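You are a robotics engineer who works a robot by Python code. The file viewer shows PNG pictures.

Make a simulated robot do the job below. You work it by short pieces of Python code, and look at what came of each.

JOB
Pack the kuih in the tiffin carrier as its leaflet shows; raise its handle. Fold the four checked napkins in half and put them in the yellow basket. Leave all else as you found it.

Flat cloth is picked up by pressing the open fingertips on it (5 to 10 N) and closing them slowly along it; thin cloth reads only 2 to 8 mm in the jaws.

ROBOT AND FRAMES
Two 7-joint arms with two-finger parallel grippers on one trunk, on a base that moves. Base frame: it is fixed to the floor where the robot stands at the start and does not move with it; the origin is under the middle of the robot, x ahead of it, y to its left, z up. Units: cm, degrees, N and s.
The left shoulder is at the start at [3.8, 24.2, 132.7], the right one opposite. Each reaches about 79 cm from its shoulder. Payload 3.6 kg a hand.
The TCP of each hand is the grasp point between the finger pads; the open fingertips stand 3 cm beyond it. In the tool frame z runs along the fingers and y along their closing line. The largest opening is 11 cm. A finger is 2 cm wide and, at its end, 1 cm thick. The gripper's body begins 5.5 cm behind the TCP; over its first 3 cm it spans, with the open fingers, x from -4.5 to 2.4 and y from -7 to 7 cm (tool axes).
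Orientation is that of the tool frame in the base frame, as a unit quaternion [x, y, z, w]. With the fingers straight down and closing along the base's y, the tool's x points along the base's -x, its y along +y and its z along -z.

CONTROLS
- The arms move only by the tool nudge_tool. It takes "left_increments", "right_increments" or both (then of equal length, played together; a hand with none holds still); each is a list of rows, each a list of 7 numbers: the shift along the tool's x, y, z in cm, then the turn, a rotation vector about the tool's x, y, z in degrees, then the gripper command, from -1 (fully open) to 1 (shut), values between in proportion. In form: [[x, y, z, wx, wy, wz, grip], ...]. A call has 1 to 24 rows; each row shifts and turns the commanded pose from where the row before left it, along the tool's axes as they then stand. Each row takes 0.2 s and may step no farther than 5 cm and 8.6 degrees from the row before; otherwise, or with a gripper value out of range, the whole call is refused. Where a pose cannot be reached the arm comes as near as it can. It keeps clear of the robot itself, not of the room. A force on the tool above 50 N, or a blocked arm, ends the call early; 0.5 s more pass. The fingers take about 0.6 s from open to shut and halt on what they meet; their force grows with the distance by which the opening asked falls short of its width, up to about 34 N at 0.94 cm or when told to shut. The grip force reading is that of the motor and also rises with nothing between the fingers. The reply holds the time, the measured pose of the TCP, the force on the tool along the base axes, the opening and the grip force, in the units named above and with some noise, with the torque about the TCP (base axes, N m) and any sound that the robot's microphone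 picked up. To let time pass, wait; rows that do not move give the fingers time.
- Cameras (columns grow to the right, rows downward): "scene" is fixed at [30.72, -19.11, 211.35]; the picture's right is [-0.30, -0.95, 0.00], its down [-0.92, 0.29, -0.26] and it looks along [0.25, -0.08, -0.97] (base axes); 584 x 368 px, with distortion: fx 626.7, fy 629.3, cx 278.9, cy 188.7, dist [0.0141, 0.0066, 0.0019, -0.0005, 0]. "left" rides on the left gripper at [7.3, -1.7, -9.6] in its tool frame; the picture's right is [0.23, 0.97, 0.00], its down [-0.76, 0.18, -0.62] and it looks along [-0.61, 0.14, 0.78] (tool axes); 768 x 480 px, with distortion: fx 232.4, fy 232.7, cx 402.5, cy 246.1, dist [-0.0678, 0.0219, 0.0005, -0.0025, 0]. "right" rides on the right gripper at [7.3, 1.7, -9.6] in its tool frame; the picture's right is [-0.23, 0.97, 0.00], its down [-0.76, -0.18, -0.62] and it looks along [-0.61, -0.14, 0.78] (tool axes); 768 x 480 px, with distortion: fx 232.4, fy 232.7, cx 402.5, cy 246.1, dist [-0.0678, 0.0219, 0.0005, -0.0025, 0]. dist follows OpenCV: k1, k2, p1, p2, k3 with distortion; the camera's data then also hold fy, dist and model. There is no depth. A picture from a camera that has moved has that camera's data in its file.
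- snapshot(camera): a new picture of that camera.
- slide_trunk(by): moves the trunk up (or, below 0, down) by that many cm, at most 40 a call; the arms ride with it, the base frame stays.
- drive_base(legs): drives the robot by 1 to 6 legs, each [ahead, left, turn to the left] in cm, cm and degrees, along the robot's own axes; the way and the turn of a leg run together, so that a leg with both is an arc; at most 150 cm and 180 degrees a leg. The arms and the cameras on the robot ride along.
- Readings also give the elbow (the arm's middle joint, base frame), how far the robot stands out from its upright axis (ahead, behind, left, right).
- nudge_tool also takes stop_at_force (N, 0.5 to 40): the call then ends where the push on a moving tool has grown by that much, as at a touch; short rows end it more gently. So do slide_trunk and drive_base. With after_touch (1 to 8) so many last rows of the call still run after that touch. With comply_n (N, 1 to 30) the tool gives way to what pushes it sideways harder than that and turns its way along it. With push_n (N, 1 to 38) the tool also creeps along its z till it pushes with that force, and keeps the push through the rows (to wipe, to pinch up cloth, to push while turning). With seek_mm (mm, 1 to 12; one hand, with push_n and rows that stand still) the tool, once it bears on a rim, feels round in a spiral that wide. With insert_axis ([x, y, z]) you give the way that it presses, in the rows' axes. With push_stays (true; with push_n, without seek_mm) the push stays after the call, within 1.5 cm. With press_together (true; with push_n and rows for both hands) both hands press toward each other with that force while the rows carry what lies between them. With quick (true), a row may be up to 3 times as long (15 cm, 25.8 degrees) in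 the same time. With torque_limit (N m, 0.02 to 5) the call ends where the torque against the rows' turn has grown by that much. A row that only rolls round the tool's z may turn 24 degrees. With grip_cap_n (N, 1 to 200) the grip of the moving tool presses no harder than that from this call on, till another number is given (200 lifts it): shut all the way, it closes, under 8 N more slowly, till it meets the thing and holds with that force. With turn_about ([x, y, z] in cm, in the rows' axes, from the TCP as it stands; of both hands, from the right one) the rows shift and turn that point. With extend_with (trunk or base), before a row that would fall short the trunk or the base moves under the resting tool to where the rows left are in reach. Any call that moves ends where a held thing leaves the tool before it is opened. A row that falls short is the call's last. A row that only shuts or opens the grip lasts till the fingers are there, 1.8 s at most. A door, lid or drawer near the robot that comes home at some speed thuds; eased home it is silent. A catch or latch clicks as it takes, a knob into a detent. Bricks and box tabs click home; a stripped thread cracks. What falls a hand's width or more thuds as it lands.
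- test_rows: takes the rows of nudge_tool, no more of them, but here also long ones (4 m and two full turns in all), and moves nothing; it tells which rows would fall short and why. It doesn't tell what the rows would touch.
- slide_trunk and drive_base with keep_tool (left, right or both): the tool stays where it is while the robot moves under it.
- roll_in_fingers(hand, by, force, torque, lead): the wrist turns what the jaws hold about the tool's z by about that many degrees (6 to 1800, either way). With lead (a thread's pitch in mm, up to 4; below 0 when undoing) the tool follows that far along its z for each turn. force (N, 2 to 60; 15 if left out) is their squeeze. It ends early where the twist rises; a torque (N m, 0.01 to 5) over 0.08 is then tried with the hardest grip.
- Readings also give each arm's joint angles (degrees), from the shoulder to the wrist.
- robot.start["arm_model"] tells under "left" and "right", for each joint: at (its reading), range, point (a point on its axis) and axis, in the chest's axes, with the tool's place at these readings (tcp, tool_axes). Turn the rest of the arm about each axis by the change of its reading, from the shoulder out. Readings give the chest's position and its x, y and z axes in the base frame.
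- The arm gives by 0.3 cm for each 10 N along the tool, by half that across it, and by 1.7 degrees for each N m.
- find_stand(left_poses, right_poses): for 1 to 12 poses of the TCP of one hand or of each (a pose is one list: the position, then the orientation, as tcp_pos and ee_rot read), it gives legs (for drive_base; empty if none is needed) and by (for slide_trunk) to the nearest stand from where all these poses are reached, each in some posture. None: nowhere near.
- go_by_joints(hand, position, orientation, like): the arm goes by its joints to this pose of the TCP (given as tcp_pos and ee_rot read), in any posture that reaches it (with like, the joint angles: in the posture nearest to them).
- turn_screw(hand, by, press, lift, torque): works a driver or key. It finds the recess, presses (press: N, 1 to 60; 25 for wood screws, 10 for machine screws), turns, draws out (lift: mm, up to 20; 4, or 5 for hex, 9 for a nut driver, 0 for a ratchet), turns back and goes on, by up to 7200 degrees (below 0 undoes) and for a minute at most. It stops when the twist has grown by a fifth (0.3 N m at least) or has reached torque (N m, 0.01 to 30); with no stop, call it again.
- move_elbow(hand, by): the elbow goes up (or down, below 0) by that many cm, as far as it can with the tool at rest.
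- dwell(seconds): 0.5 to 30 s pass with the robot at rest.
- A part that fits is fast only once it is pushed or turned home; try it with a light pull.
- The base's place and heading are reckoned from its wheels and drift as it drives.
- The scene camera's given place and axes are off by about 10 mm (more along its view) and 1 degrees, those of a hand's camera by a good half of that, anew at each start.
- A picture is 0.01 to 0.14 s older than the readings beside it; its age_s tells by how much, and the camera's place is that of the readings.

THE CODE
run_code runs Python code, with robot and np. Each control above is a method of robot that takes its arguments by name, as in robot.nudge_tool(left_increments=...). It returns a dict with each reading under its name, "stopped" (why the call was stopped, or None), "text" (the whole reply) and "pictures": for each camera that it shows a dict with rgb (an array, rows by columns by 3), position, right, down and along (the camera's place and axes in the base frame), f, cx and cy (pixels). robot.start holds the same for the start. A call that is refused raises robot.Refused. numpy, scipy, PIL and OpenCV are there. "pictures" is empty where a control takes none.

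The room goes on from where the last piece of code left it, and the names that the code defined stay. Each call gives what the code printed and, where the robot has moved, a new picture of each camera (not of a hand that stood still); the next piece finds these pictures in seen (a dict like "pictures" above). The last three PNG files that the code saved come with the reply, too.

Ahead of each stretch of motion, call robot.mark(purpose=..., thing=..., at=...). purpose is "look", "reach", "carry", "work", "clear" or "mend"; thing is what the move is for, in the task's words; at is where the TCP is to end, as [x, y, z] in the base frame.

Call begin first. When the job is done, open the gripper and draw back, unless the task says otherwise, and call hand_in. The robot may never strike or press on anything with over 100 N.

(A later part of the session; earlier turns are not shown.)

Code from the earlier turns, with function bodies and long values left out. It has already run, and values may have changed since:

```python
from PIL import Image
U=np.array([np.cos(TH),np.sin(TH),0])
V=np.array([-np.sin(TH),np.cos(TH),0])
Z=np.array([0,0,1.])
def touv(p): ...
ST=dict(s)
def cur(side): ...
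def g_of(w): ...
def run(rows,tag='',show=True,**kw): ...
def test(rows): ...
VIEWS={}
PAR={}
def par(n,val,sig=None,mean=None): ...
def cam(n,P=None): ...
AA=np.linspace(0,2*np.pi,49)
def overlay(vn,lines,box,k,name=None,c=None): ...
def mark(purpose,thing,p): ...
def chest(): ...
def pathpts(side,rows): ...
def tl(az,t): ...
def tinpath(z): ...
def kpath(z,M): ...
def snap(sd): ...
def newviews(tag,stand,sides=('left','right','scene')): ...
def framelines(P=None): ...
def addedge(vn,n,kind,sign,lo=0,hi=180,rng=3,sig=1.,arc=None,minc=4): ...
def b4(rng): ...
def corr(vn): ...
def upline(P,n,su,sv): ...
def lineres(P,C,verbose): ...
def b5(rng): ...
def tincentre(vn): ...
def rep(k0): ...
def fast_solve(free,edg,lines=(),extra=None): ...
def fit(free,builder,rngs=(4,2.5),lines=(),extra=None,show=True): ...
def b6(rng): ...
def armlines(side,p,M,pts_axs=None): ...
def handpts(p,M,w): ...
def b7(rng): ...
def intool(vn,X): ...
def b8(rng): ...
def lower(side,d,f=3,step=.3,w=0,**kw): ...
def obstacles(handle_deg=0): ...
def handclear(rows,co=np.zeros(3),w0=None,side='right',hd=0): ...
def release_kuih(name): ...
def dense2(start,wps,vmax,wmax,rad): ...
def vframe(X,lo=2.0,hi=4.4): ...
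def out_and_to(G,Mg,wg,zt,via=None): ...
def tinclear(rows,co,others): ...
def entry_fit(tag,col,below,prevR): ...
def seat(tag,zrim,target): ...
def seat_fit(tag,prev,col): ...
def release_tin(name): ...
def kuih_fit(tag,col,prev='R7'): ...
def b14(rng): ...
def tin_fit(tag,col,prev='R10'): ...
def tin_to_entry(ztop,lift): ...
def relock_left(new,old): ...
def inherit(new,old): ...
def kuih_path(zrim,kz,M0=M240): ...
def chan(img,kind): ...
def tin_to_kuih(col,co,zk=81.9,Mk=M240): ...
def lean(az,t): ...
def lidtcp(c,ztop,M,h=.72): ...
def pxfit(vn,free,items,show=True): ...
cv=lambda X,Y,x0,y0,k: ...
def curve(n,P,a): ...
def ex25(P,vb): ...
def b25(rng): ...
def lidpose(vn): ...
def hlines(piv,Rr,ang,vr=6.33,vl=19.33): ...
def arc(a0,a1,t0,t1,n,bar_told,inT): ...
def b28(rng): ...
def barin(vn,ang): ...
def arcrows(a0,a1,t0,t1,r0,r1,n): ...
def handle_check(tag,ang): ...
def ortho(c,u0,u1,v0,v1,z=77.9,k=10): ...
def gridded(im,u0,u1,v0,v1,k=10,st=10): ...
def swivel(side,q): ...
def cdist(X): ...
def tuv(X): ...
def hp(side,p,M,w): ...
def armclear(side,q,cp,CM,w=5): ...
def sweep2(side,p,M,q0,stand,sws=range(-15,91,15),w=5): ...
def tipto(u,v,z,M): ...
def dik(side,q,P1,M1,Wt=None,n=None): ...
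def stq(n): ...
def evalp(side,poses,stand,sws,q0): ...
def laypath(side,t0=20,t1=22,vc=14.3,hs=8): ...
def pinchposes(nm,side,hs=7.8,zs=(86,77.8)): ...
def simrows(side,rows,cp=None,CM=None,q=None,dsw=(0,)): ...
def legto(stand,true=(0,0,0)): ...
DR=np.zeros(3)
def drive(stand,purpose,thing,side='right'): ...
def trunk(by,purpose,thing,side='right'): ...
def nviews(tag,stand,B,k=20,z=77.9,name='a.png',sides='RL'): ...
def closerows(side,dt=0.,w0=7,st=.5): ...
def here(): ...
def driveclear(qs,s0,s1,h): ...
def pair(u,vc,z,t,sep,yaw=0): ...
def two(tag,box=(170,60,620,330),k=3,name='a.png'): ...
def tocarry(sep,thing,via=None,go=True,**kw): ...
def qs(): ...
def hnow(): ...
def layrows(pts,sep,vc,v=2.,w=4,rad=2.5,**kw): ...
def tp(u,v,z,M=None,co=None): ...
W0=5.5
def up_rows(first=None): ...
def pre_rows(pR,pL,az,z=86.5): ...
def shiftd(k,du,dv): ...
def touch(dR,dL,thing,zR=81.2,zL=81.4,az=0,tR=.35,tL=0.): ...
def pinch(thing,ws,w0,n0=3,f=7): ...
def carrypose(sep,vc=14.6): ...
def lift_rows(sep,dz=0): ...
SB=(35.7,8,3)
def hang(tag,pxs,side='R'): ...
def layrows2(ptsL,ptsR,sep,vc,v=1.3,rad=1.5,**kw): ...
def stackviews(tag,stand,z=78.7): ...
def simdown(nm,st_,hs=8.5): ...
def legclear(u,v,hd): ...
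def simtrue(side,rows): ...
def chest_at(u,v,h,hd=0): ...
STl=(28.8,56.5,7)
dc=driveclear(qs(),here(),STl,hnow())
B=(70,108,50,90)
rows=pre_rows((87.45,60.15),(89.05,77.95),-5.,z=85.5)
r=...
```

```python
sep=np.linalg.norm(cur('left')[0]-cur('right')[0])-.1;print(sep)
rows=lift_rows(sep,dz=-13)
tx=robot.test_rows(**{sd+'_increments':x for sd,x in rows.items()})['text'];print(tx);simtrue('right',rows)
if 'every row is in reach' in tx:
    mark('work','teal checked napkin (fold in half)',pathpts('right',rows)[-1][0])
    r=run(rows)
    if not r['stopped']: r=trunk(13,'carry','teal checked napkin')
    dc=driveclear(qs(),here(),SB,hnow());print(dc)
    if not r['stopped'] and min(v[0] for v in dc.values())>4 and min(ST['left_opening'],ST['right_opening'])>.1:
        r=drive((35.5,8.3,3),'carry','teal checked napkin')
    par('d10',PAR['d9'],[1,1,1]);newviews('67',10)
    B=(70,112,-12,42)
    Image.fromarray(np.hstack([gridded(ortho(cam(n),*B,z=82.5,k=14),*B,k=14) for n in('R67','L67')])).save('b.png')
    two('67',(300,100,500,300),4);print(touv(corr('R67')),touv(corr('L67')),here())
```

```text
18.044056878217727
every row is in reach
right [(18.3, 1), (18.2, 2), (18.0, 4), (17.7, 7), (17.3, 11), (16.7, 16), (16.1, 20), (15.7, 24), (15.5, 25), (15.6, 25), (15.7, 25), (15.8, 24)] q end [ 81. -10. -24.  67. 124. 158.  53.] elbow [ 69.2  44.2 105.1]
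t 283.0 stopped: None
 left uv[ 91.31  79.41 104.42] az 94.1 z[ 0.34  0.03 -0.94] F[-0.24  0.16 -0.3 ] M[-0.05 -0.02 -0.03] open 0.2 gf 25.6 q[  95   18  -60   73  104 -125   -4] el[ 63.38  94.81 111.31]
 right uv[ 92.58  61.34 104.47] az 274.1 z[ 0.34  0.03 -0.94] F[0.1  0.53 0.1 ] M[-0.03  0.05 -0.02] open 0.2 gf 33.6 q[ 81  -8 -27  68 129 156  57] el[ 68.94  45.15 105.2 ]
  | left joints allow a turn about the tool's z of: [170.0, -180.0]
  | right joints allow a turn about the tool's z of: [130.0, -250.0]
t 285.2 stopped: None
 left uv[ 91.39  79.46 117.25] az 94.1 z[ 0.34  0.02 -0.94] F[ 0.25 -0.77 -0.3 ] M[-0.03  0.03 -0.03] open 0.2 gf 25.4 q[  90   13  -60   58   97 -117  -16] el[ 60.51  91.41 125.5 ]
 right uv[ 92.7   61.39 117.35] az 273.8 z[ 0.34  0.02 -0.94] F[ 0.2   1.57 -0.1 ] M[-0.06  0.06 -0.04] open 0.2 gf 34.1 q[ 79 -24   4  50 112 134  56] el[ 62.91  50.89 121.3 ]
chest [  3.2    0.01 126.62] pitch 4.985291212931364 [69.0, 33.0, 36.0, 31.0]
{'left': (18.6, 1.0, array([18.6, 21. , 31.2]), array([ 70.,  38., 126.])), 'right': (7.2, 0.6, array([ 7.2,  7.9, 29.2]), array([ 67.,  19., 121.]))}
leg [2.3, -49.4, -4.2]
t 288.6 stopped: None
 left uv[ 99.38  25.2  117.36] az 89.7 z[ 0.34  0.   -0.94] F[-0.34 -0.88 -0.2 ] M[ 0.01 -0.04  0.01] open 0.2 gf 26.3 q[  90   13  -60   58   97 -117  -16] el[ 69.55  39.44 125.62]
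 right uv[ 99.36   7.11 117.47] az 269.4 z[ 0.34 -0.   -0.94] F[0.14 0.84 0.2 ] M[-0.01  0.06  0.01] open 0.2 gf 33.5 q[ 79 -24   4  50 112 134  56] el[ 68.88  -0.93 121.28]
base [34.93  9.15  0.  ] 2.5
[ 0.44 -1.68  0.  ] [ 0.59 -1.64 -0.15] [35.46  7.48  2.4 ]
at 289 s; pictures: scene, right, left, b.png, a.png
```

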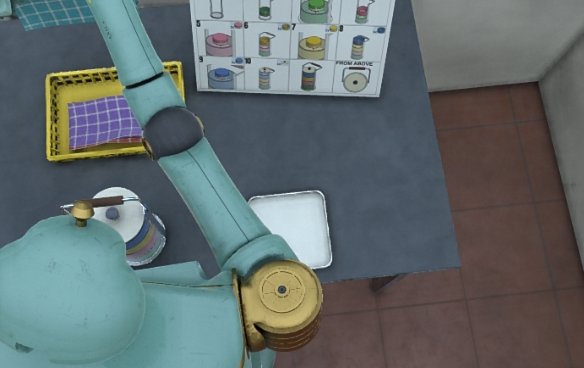

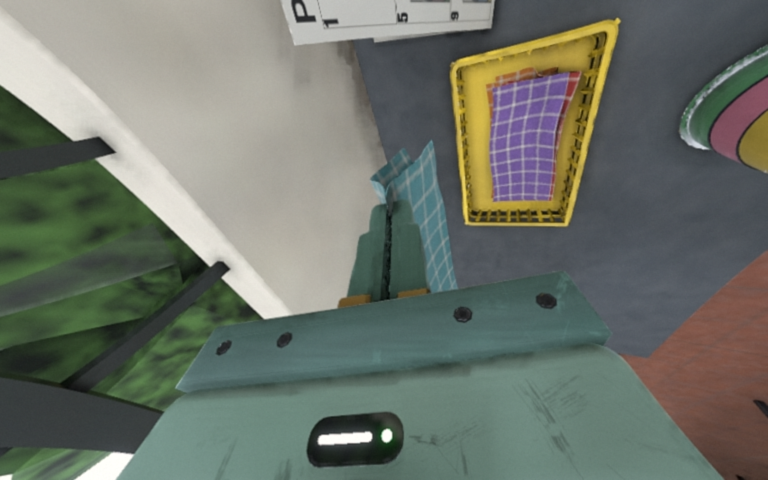

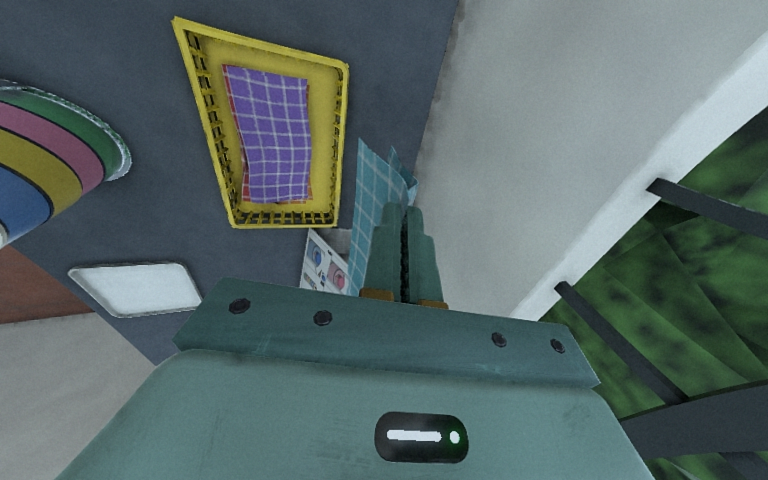

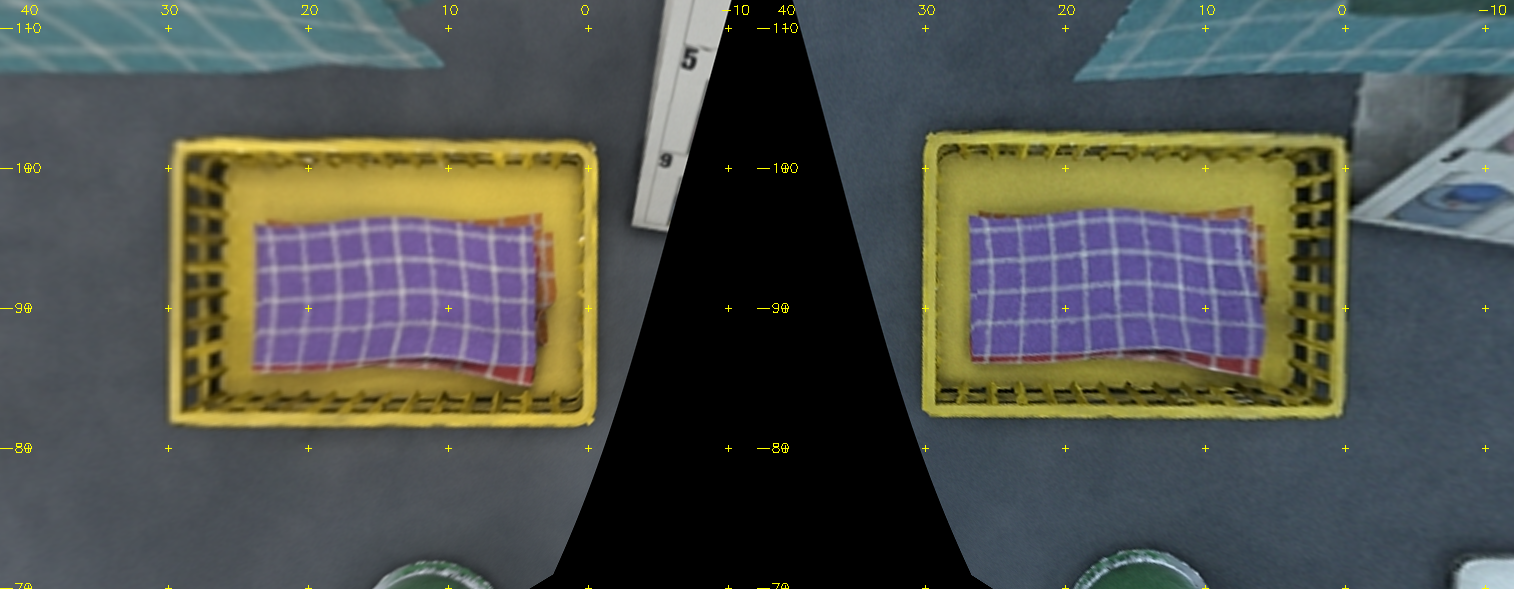

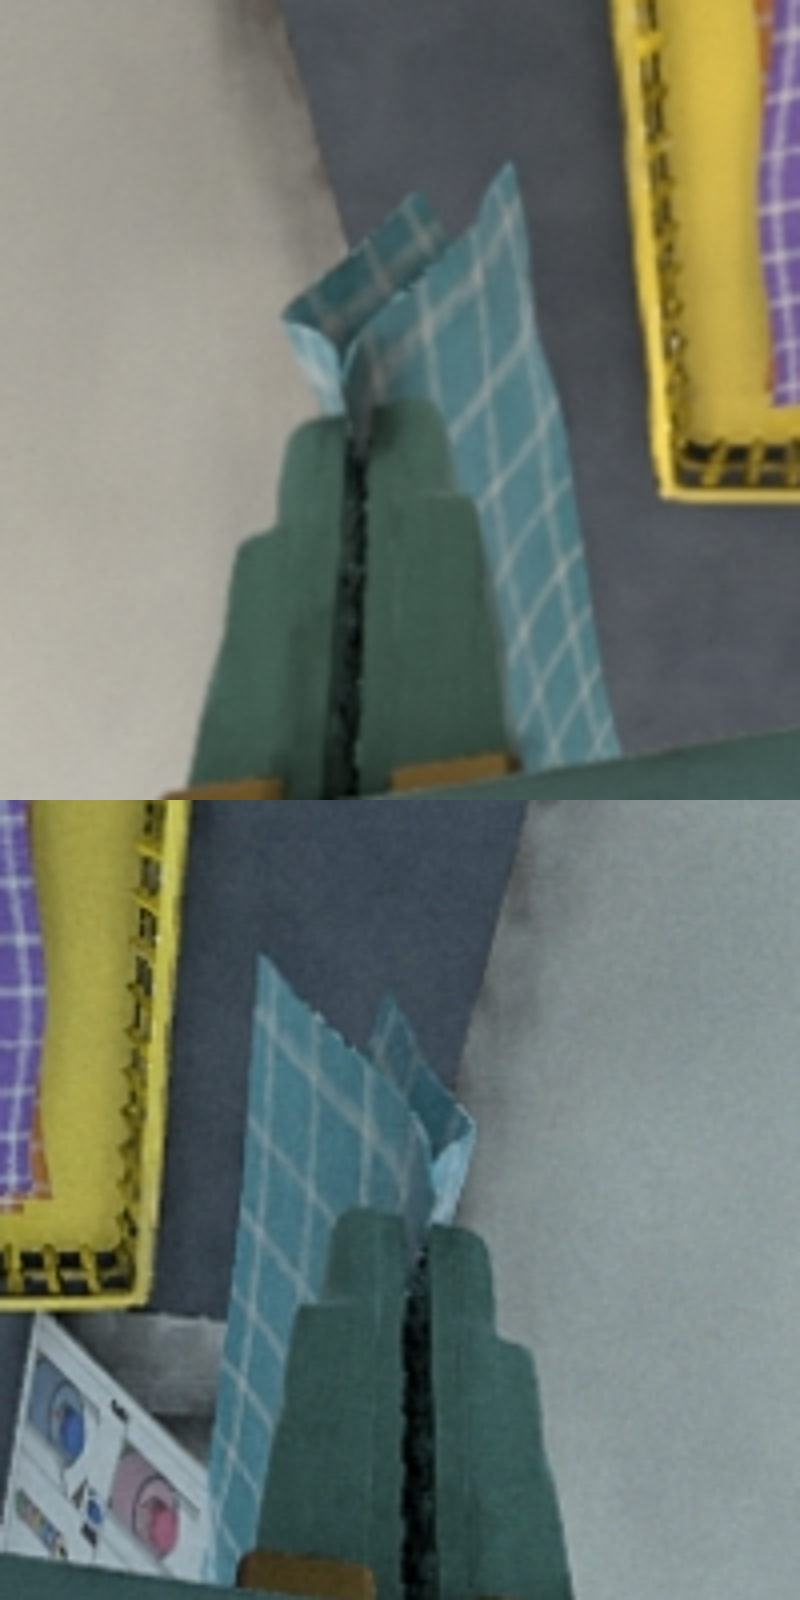

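```python
shiftd('d10',-.1,0);DR[:]=[.35,-1.68,-0.1];sep=17.95
rows=layrows([(99.3,97,20,0),(99.2,88.6,21,0),(98.2,87.15,21,0),(93.9,86.75,21,0)],sep,14.7,v=lambda X:np.interp(X[:,2],[92,99],[1.2,3.6]),rad=1.)
tx=robot.test_rows(**{sd+'_increments':x for sd,x in rows.items()})['text'];print(tx)
if 'every row is in reach' in tx:
    mark('carry','teal checked napkin',pathpts('right',rows)[-1][0])
    r=run(rows)
    cp,CM=chest();print(armclear('right',qs()['right'],cp+DR[0]*U+DR[1]*V,CM),swivel('right',qs()['right'])[0])
    newviews('68',10);two('68',(300,110,470,250),6)
```

```text
every row is in reach
t 294.3 stopped: None
 left uv[92.53 25.27 89.56] az 90.1 z[ 0.36 -0.   -0.93] F[ 0.08  0.12 -0.2 ] M[-0.01  0.02 -0.01] open 0.2 gf 25.7 q[ 60  21 -68  75  67 -87 -17] el[ 63.52  43.77 110.1 ]
 right uv[92.47  7.44 89.56] az 270.2 z[ 0.36 -0.   -0.93] F[0.49 0.61 0.5 ] M[-0.05  0.12 -0.02] open 0.2 gf 33.7 q[ 39 -16 -16  67 136 102  82] el[ 59.61  -4.49 103.19]
  | left joints allow a turn about the tool's z of: [160.0, -230.0]
  | right joints allow a turn about the tool's z of: [0.0, -270.0]
((np.float64(7.299133692932792), np.float64(4.77524011753613), np.float64(13.85605838745731)), array([ 59.95,  -6.14, 103.23])) -1.418992625270215
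at 294 s; pictures: scene, right, left, a.png
```

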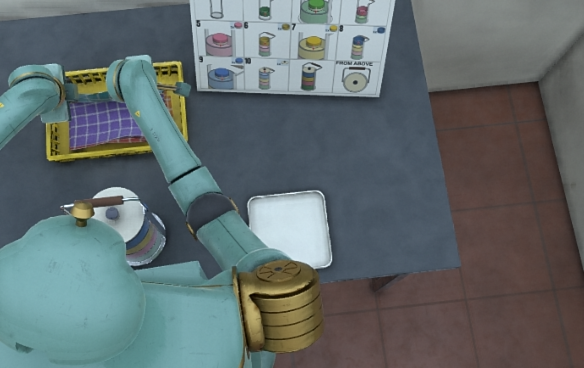

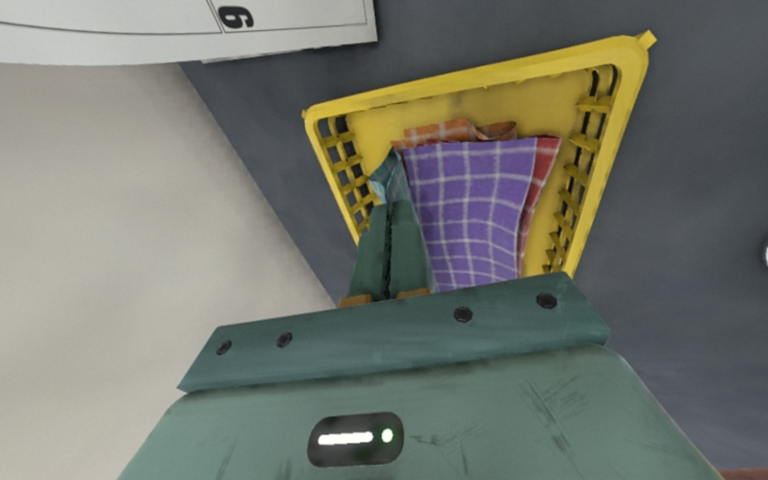

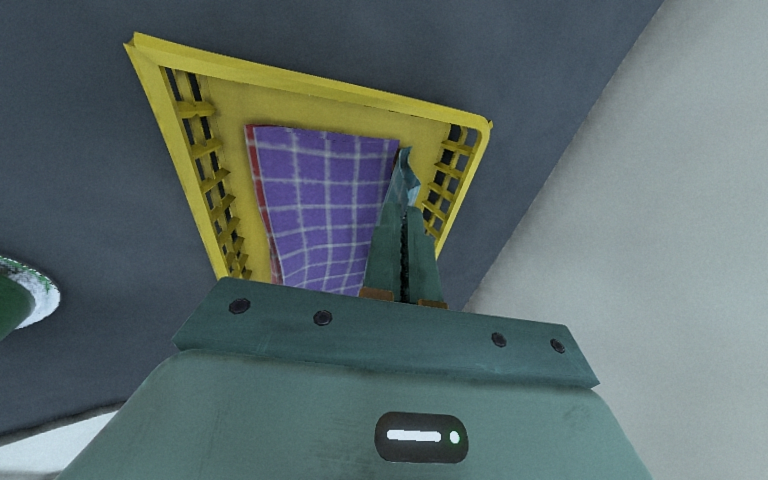

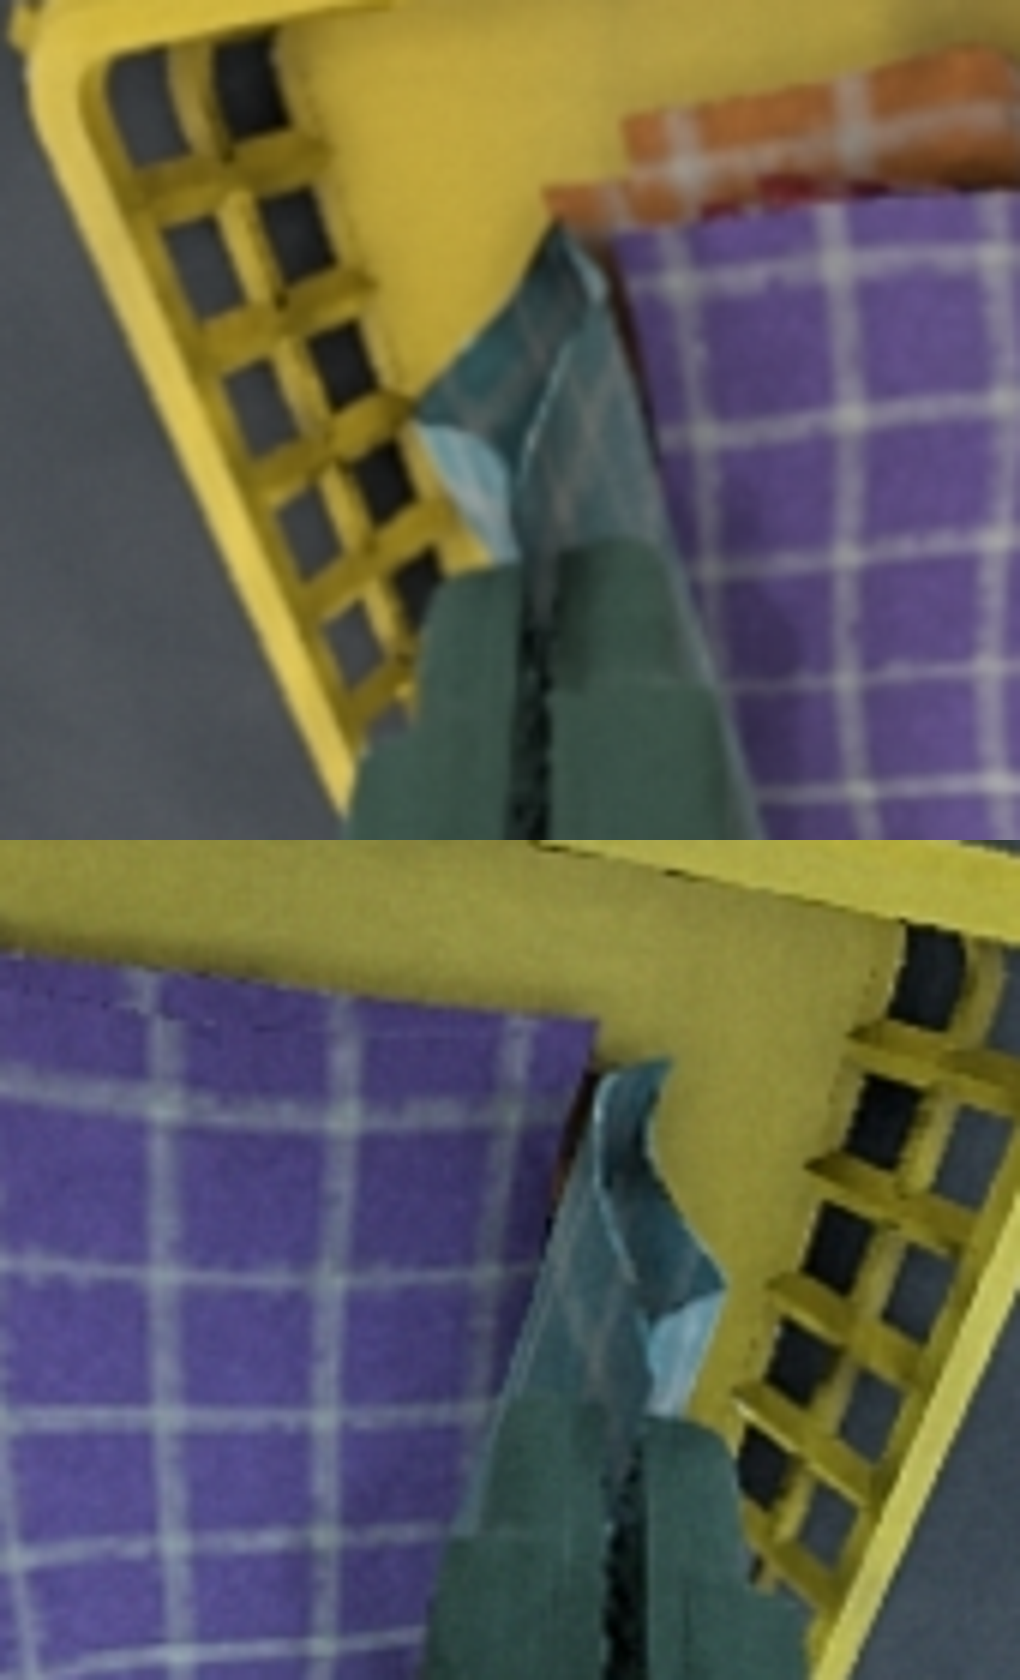

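```python
rows=layrows([(91.7,85.6,20,0),(89.0,82.8,17,0),(87.6,81.1,16,0)],sep,14.7,v=1.2,rad=1.5)
simtrue('right',rows)
mark('carry','teal checked napkin',pathpts('right',rows)[-1][0])
r=run(rows)
newviews('69',10);two('69',(260,110,520,290),4)
```

```text
right [(4.8, -1), (4.7, -1), (4.5, -2), (4.2, -2), (4.0, -2), (3.8, -3), (3.7, -3), (3.4, -3), (3.2, -4), (3.1, -4)] q end [ 28. -15. -19.  73. 135. 103.  82.] elbow [ 55.5  -6.6 100.1]
t 296.8 stopped: None
 left uv[86.4  25.36 83.99] az 90.2 z[ 0.28  0.   -0.96] F[ 0.1   0.02 -0.3 ] M[-0.02 -0.   -0.01] open 0.2 gf 25.6 q[ 53  25 -71  81  65 -87 -12] el[ 60.75  45.35 107.31]
 right uv[86.45  7.39 83.95] az 269.7 z[ 0.27 -0.   -0.96] F[0.53 0.41 0.3 ] M[-0.03  0.1   0.  ] open 0.2 gf 34.8 q[ 30 -11 -24  73 140 104  86] el[ 55.95  -6.67 100.  ]
  | left joints allow a turn about the tool's z of: [160.0, -220.0]
  | right joints allow a turn about the tool's z of: [0.0, -270.0]
at 297 s; pictures: scene, right, left, a.png
```

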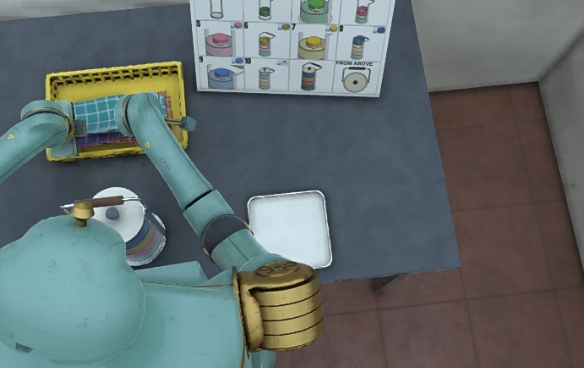

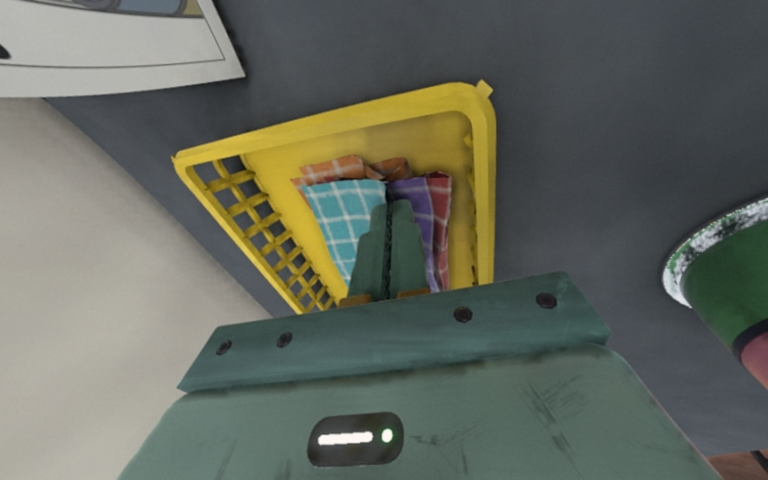

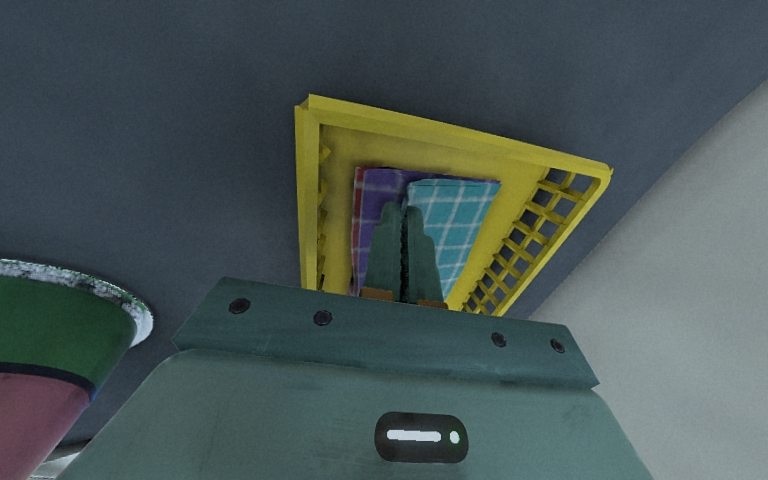

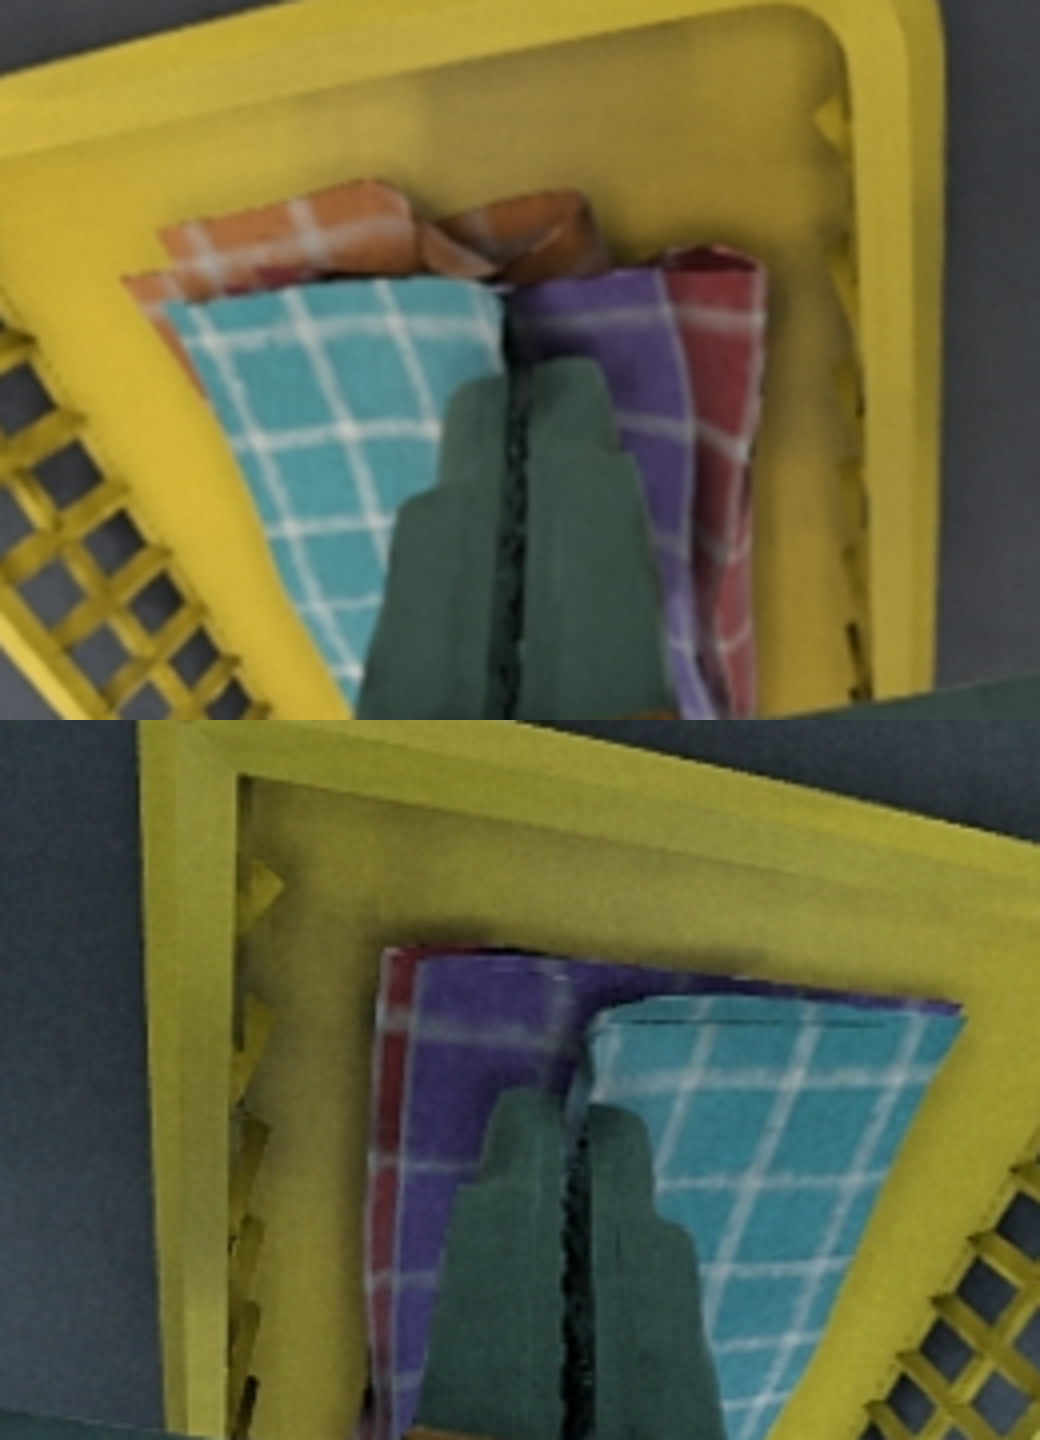

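```python
mark('clear','teal checked napkin',cur('right')[0]+9*Z)
r=run({sd:[[0,0,-.25,0,0,0,g_of(2.8)],[0,0,0,0,0,0,g_of(2.8)]] for sd in('left','right')},show=False)
rows=layrows([(86.8,84.0,16,2.8),(89.8,90.5,16,5)],sep,14.7,v=1.6,rad=1.5)
simtrue('right',rows)
r=run(rows)
stackviews('70',10,z=79.4)
```

```text
right [(3.9, 3), (4.0, 4), (4.1, 5), (4.5, 6), (5.0, 7), (5.4, 9), (5.9, 10), (6.2, 11), (6.4, 11)] q end [ 39.  -9. -27.  80. 137. 125.  77.] elbow [ 60.7  -9.3 102.6]
t 300.3 stopped: None
 left uv[88.57 25.32 93.38] az 89.6 z[ 0.28 -0.01 -0.96] F[ 0.   0.  -0.3] M[-0.02 -0.01 -0.01] open 4.87 gf 0.1 q[  61   26  -67   87   78 -100   -8] el[ 63.13  46.25 111.21]
 right uv[88.53  7.38 93.37] az 270.0 z[ 0.28  0.   -0.96] F[0.08 0.63 0.1 ] M[-0.08  0.03 -0.02] open 4.84 gf 0.1 q[ 39  -9 -27  80 136 125  77] el[ 60.01  -7.52 102.48]
  | left joints allow a turn about the tool's z of: [160.0, -210.0]
  | right joints allow a turn about the tool's z of: [30.0, -270.0]
at 300 s; pictures: scene, right, left, a.png, b.png
```

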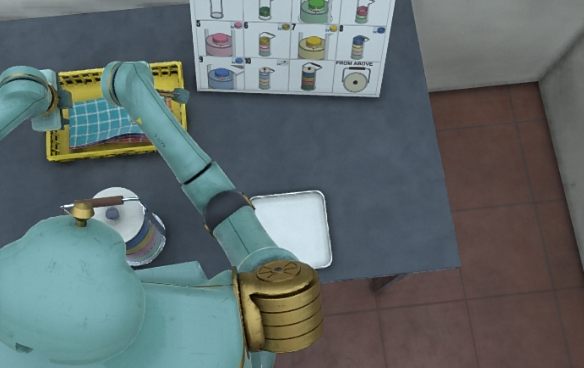

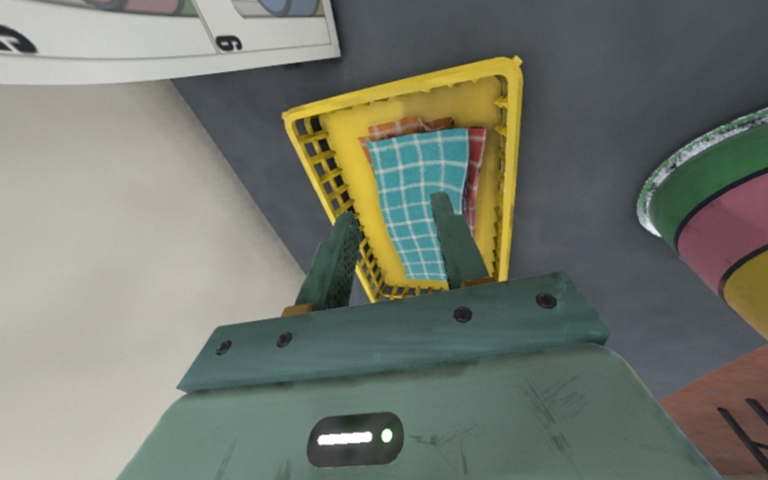

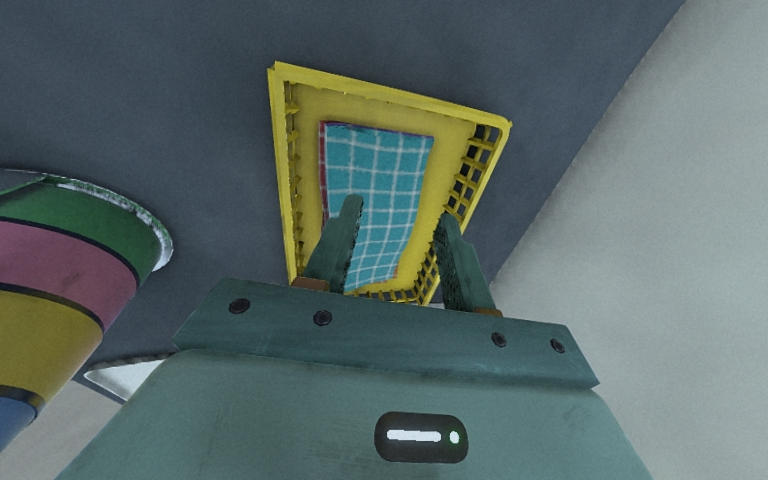

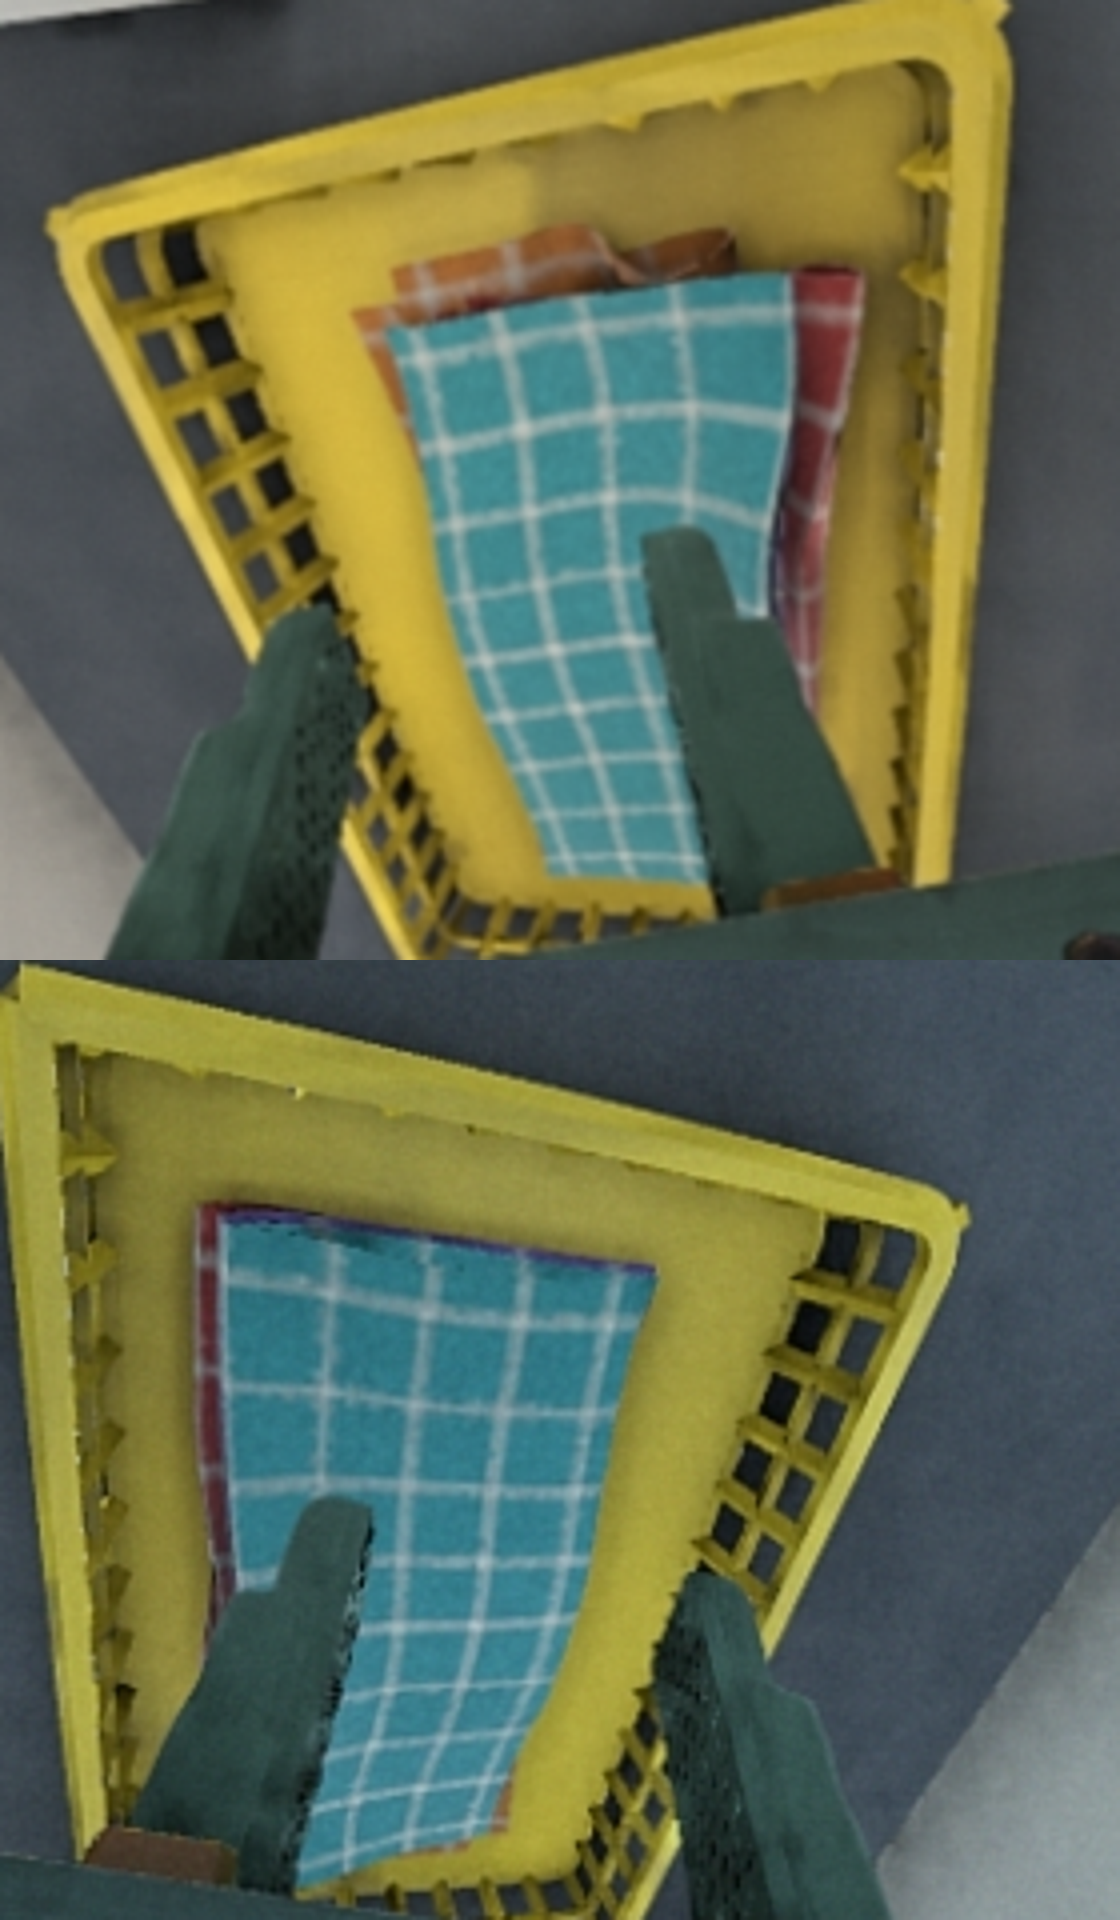

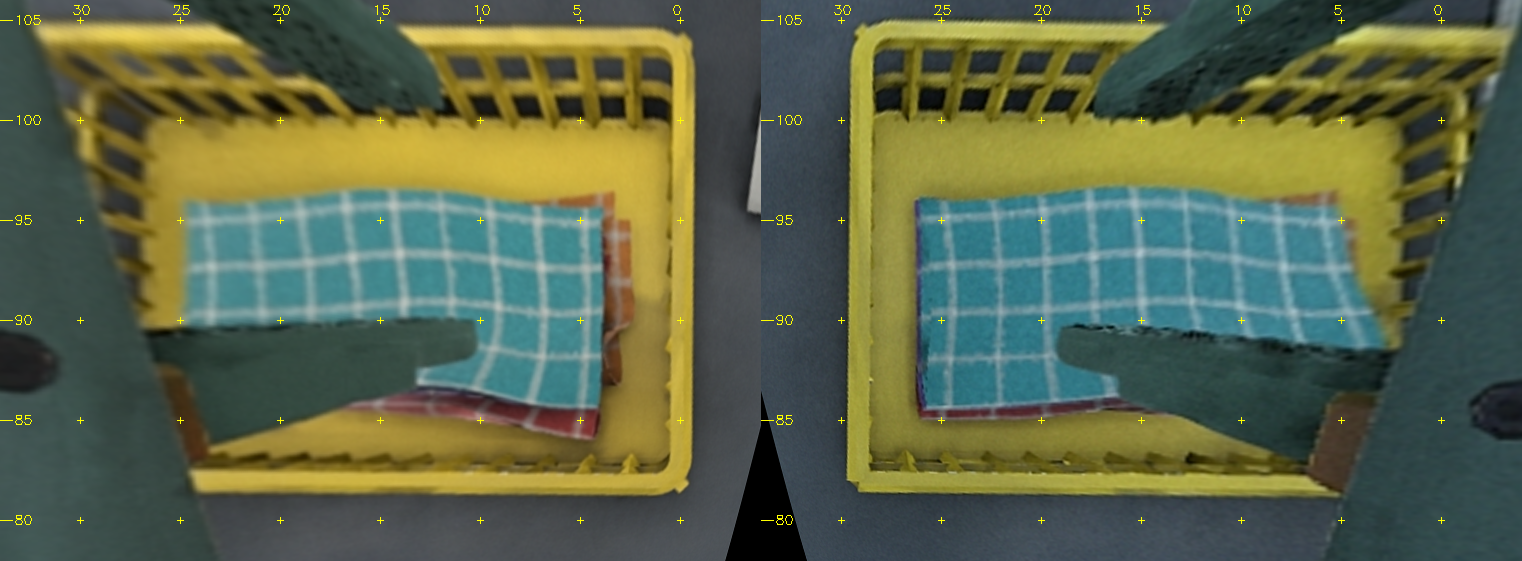

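```python
W0=11
rows=up_rows();simtrue('right',rows)
mark('clear','checked napkins in the yellow basket',pathpts('right',rows)[-1][0])
r=run(rows)
newviews('71',10)
h_=here();SE=(h_[0]-18,h_[1],h_[2]);dc=driveclear(qs(),h_,SE,hnow());print(dc)
if not r['stopped'] and min(v[0] for v in dc.values())>4:
    r=drive(SE,'clear','tiffin carrier and yellow basket')
par('d11',PAR['d10'],[1,1,1]);newviews('72',11)
overlay('S72',hlines((63.5,99.94),8.45,90)+framelines()+[curve('base',PAR,AA),curve('lidS',PAR,AA)],(40,150,180,280),6,'c.png')
Image.fromarray(np.hstack([np.array(Image.fromarray(VIEWS[n]['pic']['rgb']).resize((876,552),Image.BICUBIC)) for n in('S','S72')])).save('a.png')
B=(78,106,-4,34)
Image.fromarray(np.hstack([gridded(ortho(cam(n),*B,z=79.4,k=20),*B,k=20,st=5) for n in('R71','L71')])).save('b.png')
```

```text
right [(6.2, 10), (6.6, 11), (7.4, 13), (8.4, 16), (9.5, 18), (10.1, 19), (10.8, 20), (12.0, 19), (13.4, 19), (14.1, 18)] q end [ 82. -14. -20.  47. 140. 133.  68.] elbow [ 71.   -6.3 122.5]
t 302.6 stopped: None
 left uv[ 99.69  24.   117.81] az 90.0 z[ 0.34  0.   -0.94] F[ 0.02 -0.1  -0.4 ] M[-0.01 -0.01  0.  ] open 10.99 gf 0.0 q[  92   10  -60   55   97 -118  -16] el[ 69.82  38.09 126.09]
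 right uv[ 99.77   7.97 117.84] az 269.9 z[ 0.34  0.   -0.94] F[0.3  0.57 0.7 ] M[-0.07  0.08 -0.02] open 10.99 gf 0.0 q[ 82 -15 -18  46 138 132  68] el[ 70.59  -4.38 122.79]
  | left joints allow a turn about the tool's z of: [150.0, -190.0]
  | right joints allow a turn about the tool's z of: [110.0, -250.0]
{'left': (16.2, 1.0, array([20.5, 18.8, 16.2]), array([ 52.,  36., 126.])), 'right': (13.2, 0.5, array([13.2, 13.9, 23.2]), array([ 62.,  -6., 123.]))}
leg [-18.0, 0.8, 0.0]
t 304.4 stopped: None
 left uv[ 81.57  23.98 117.9 ] az 90.0 z[ 0.34  0.   -0.94] F[-0.18 -0.14 -0.2 ] M[ 0.   -0.02  0.  ] open 10.99 gf 0.0 q[  91   10  -60   55   97 -118  -16] el[ 51.87  38.22 126.11]
 right uv[ 81.67   7.94 117.92] az 269.9 z[ 0.34  0.   -0.94] F[0.06 0.22 0.7 ] M[-0.02  0.06  0.  ] open 10.99 gf 0.0 q[ 82 -15 -18  46 138 133  68] el[ 52.54  -4.38 122.71]
base [16.86  9.4   0.  ] 2.5999999999999996
at 304 s; pictures: scene, right, left, c.png, a.png, b.png
```

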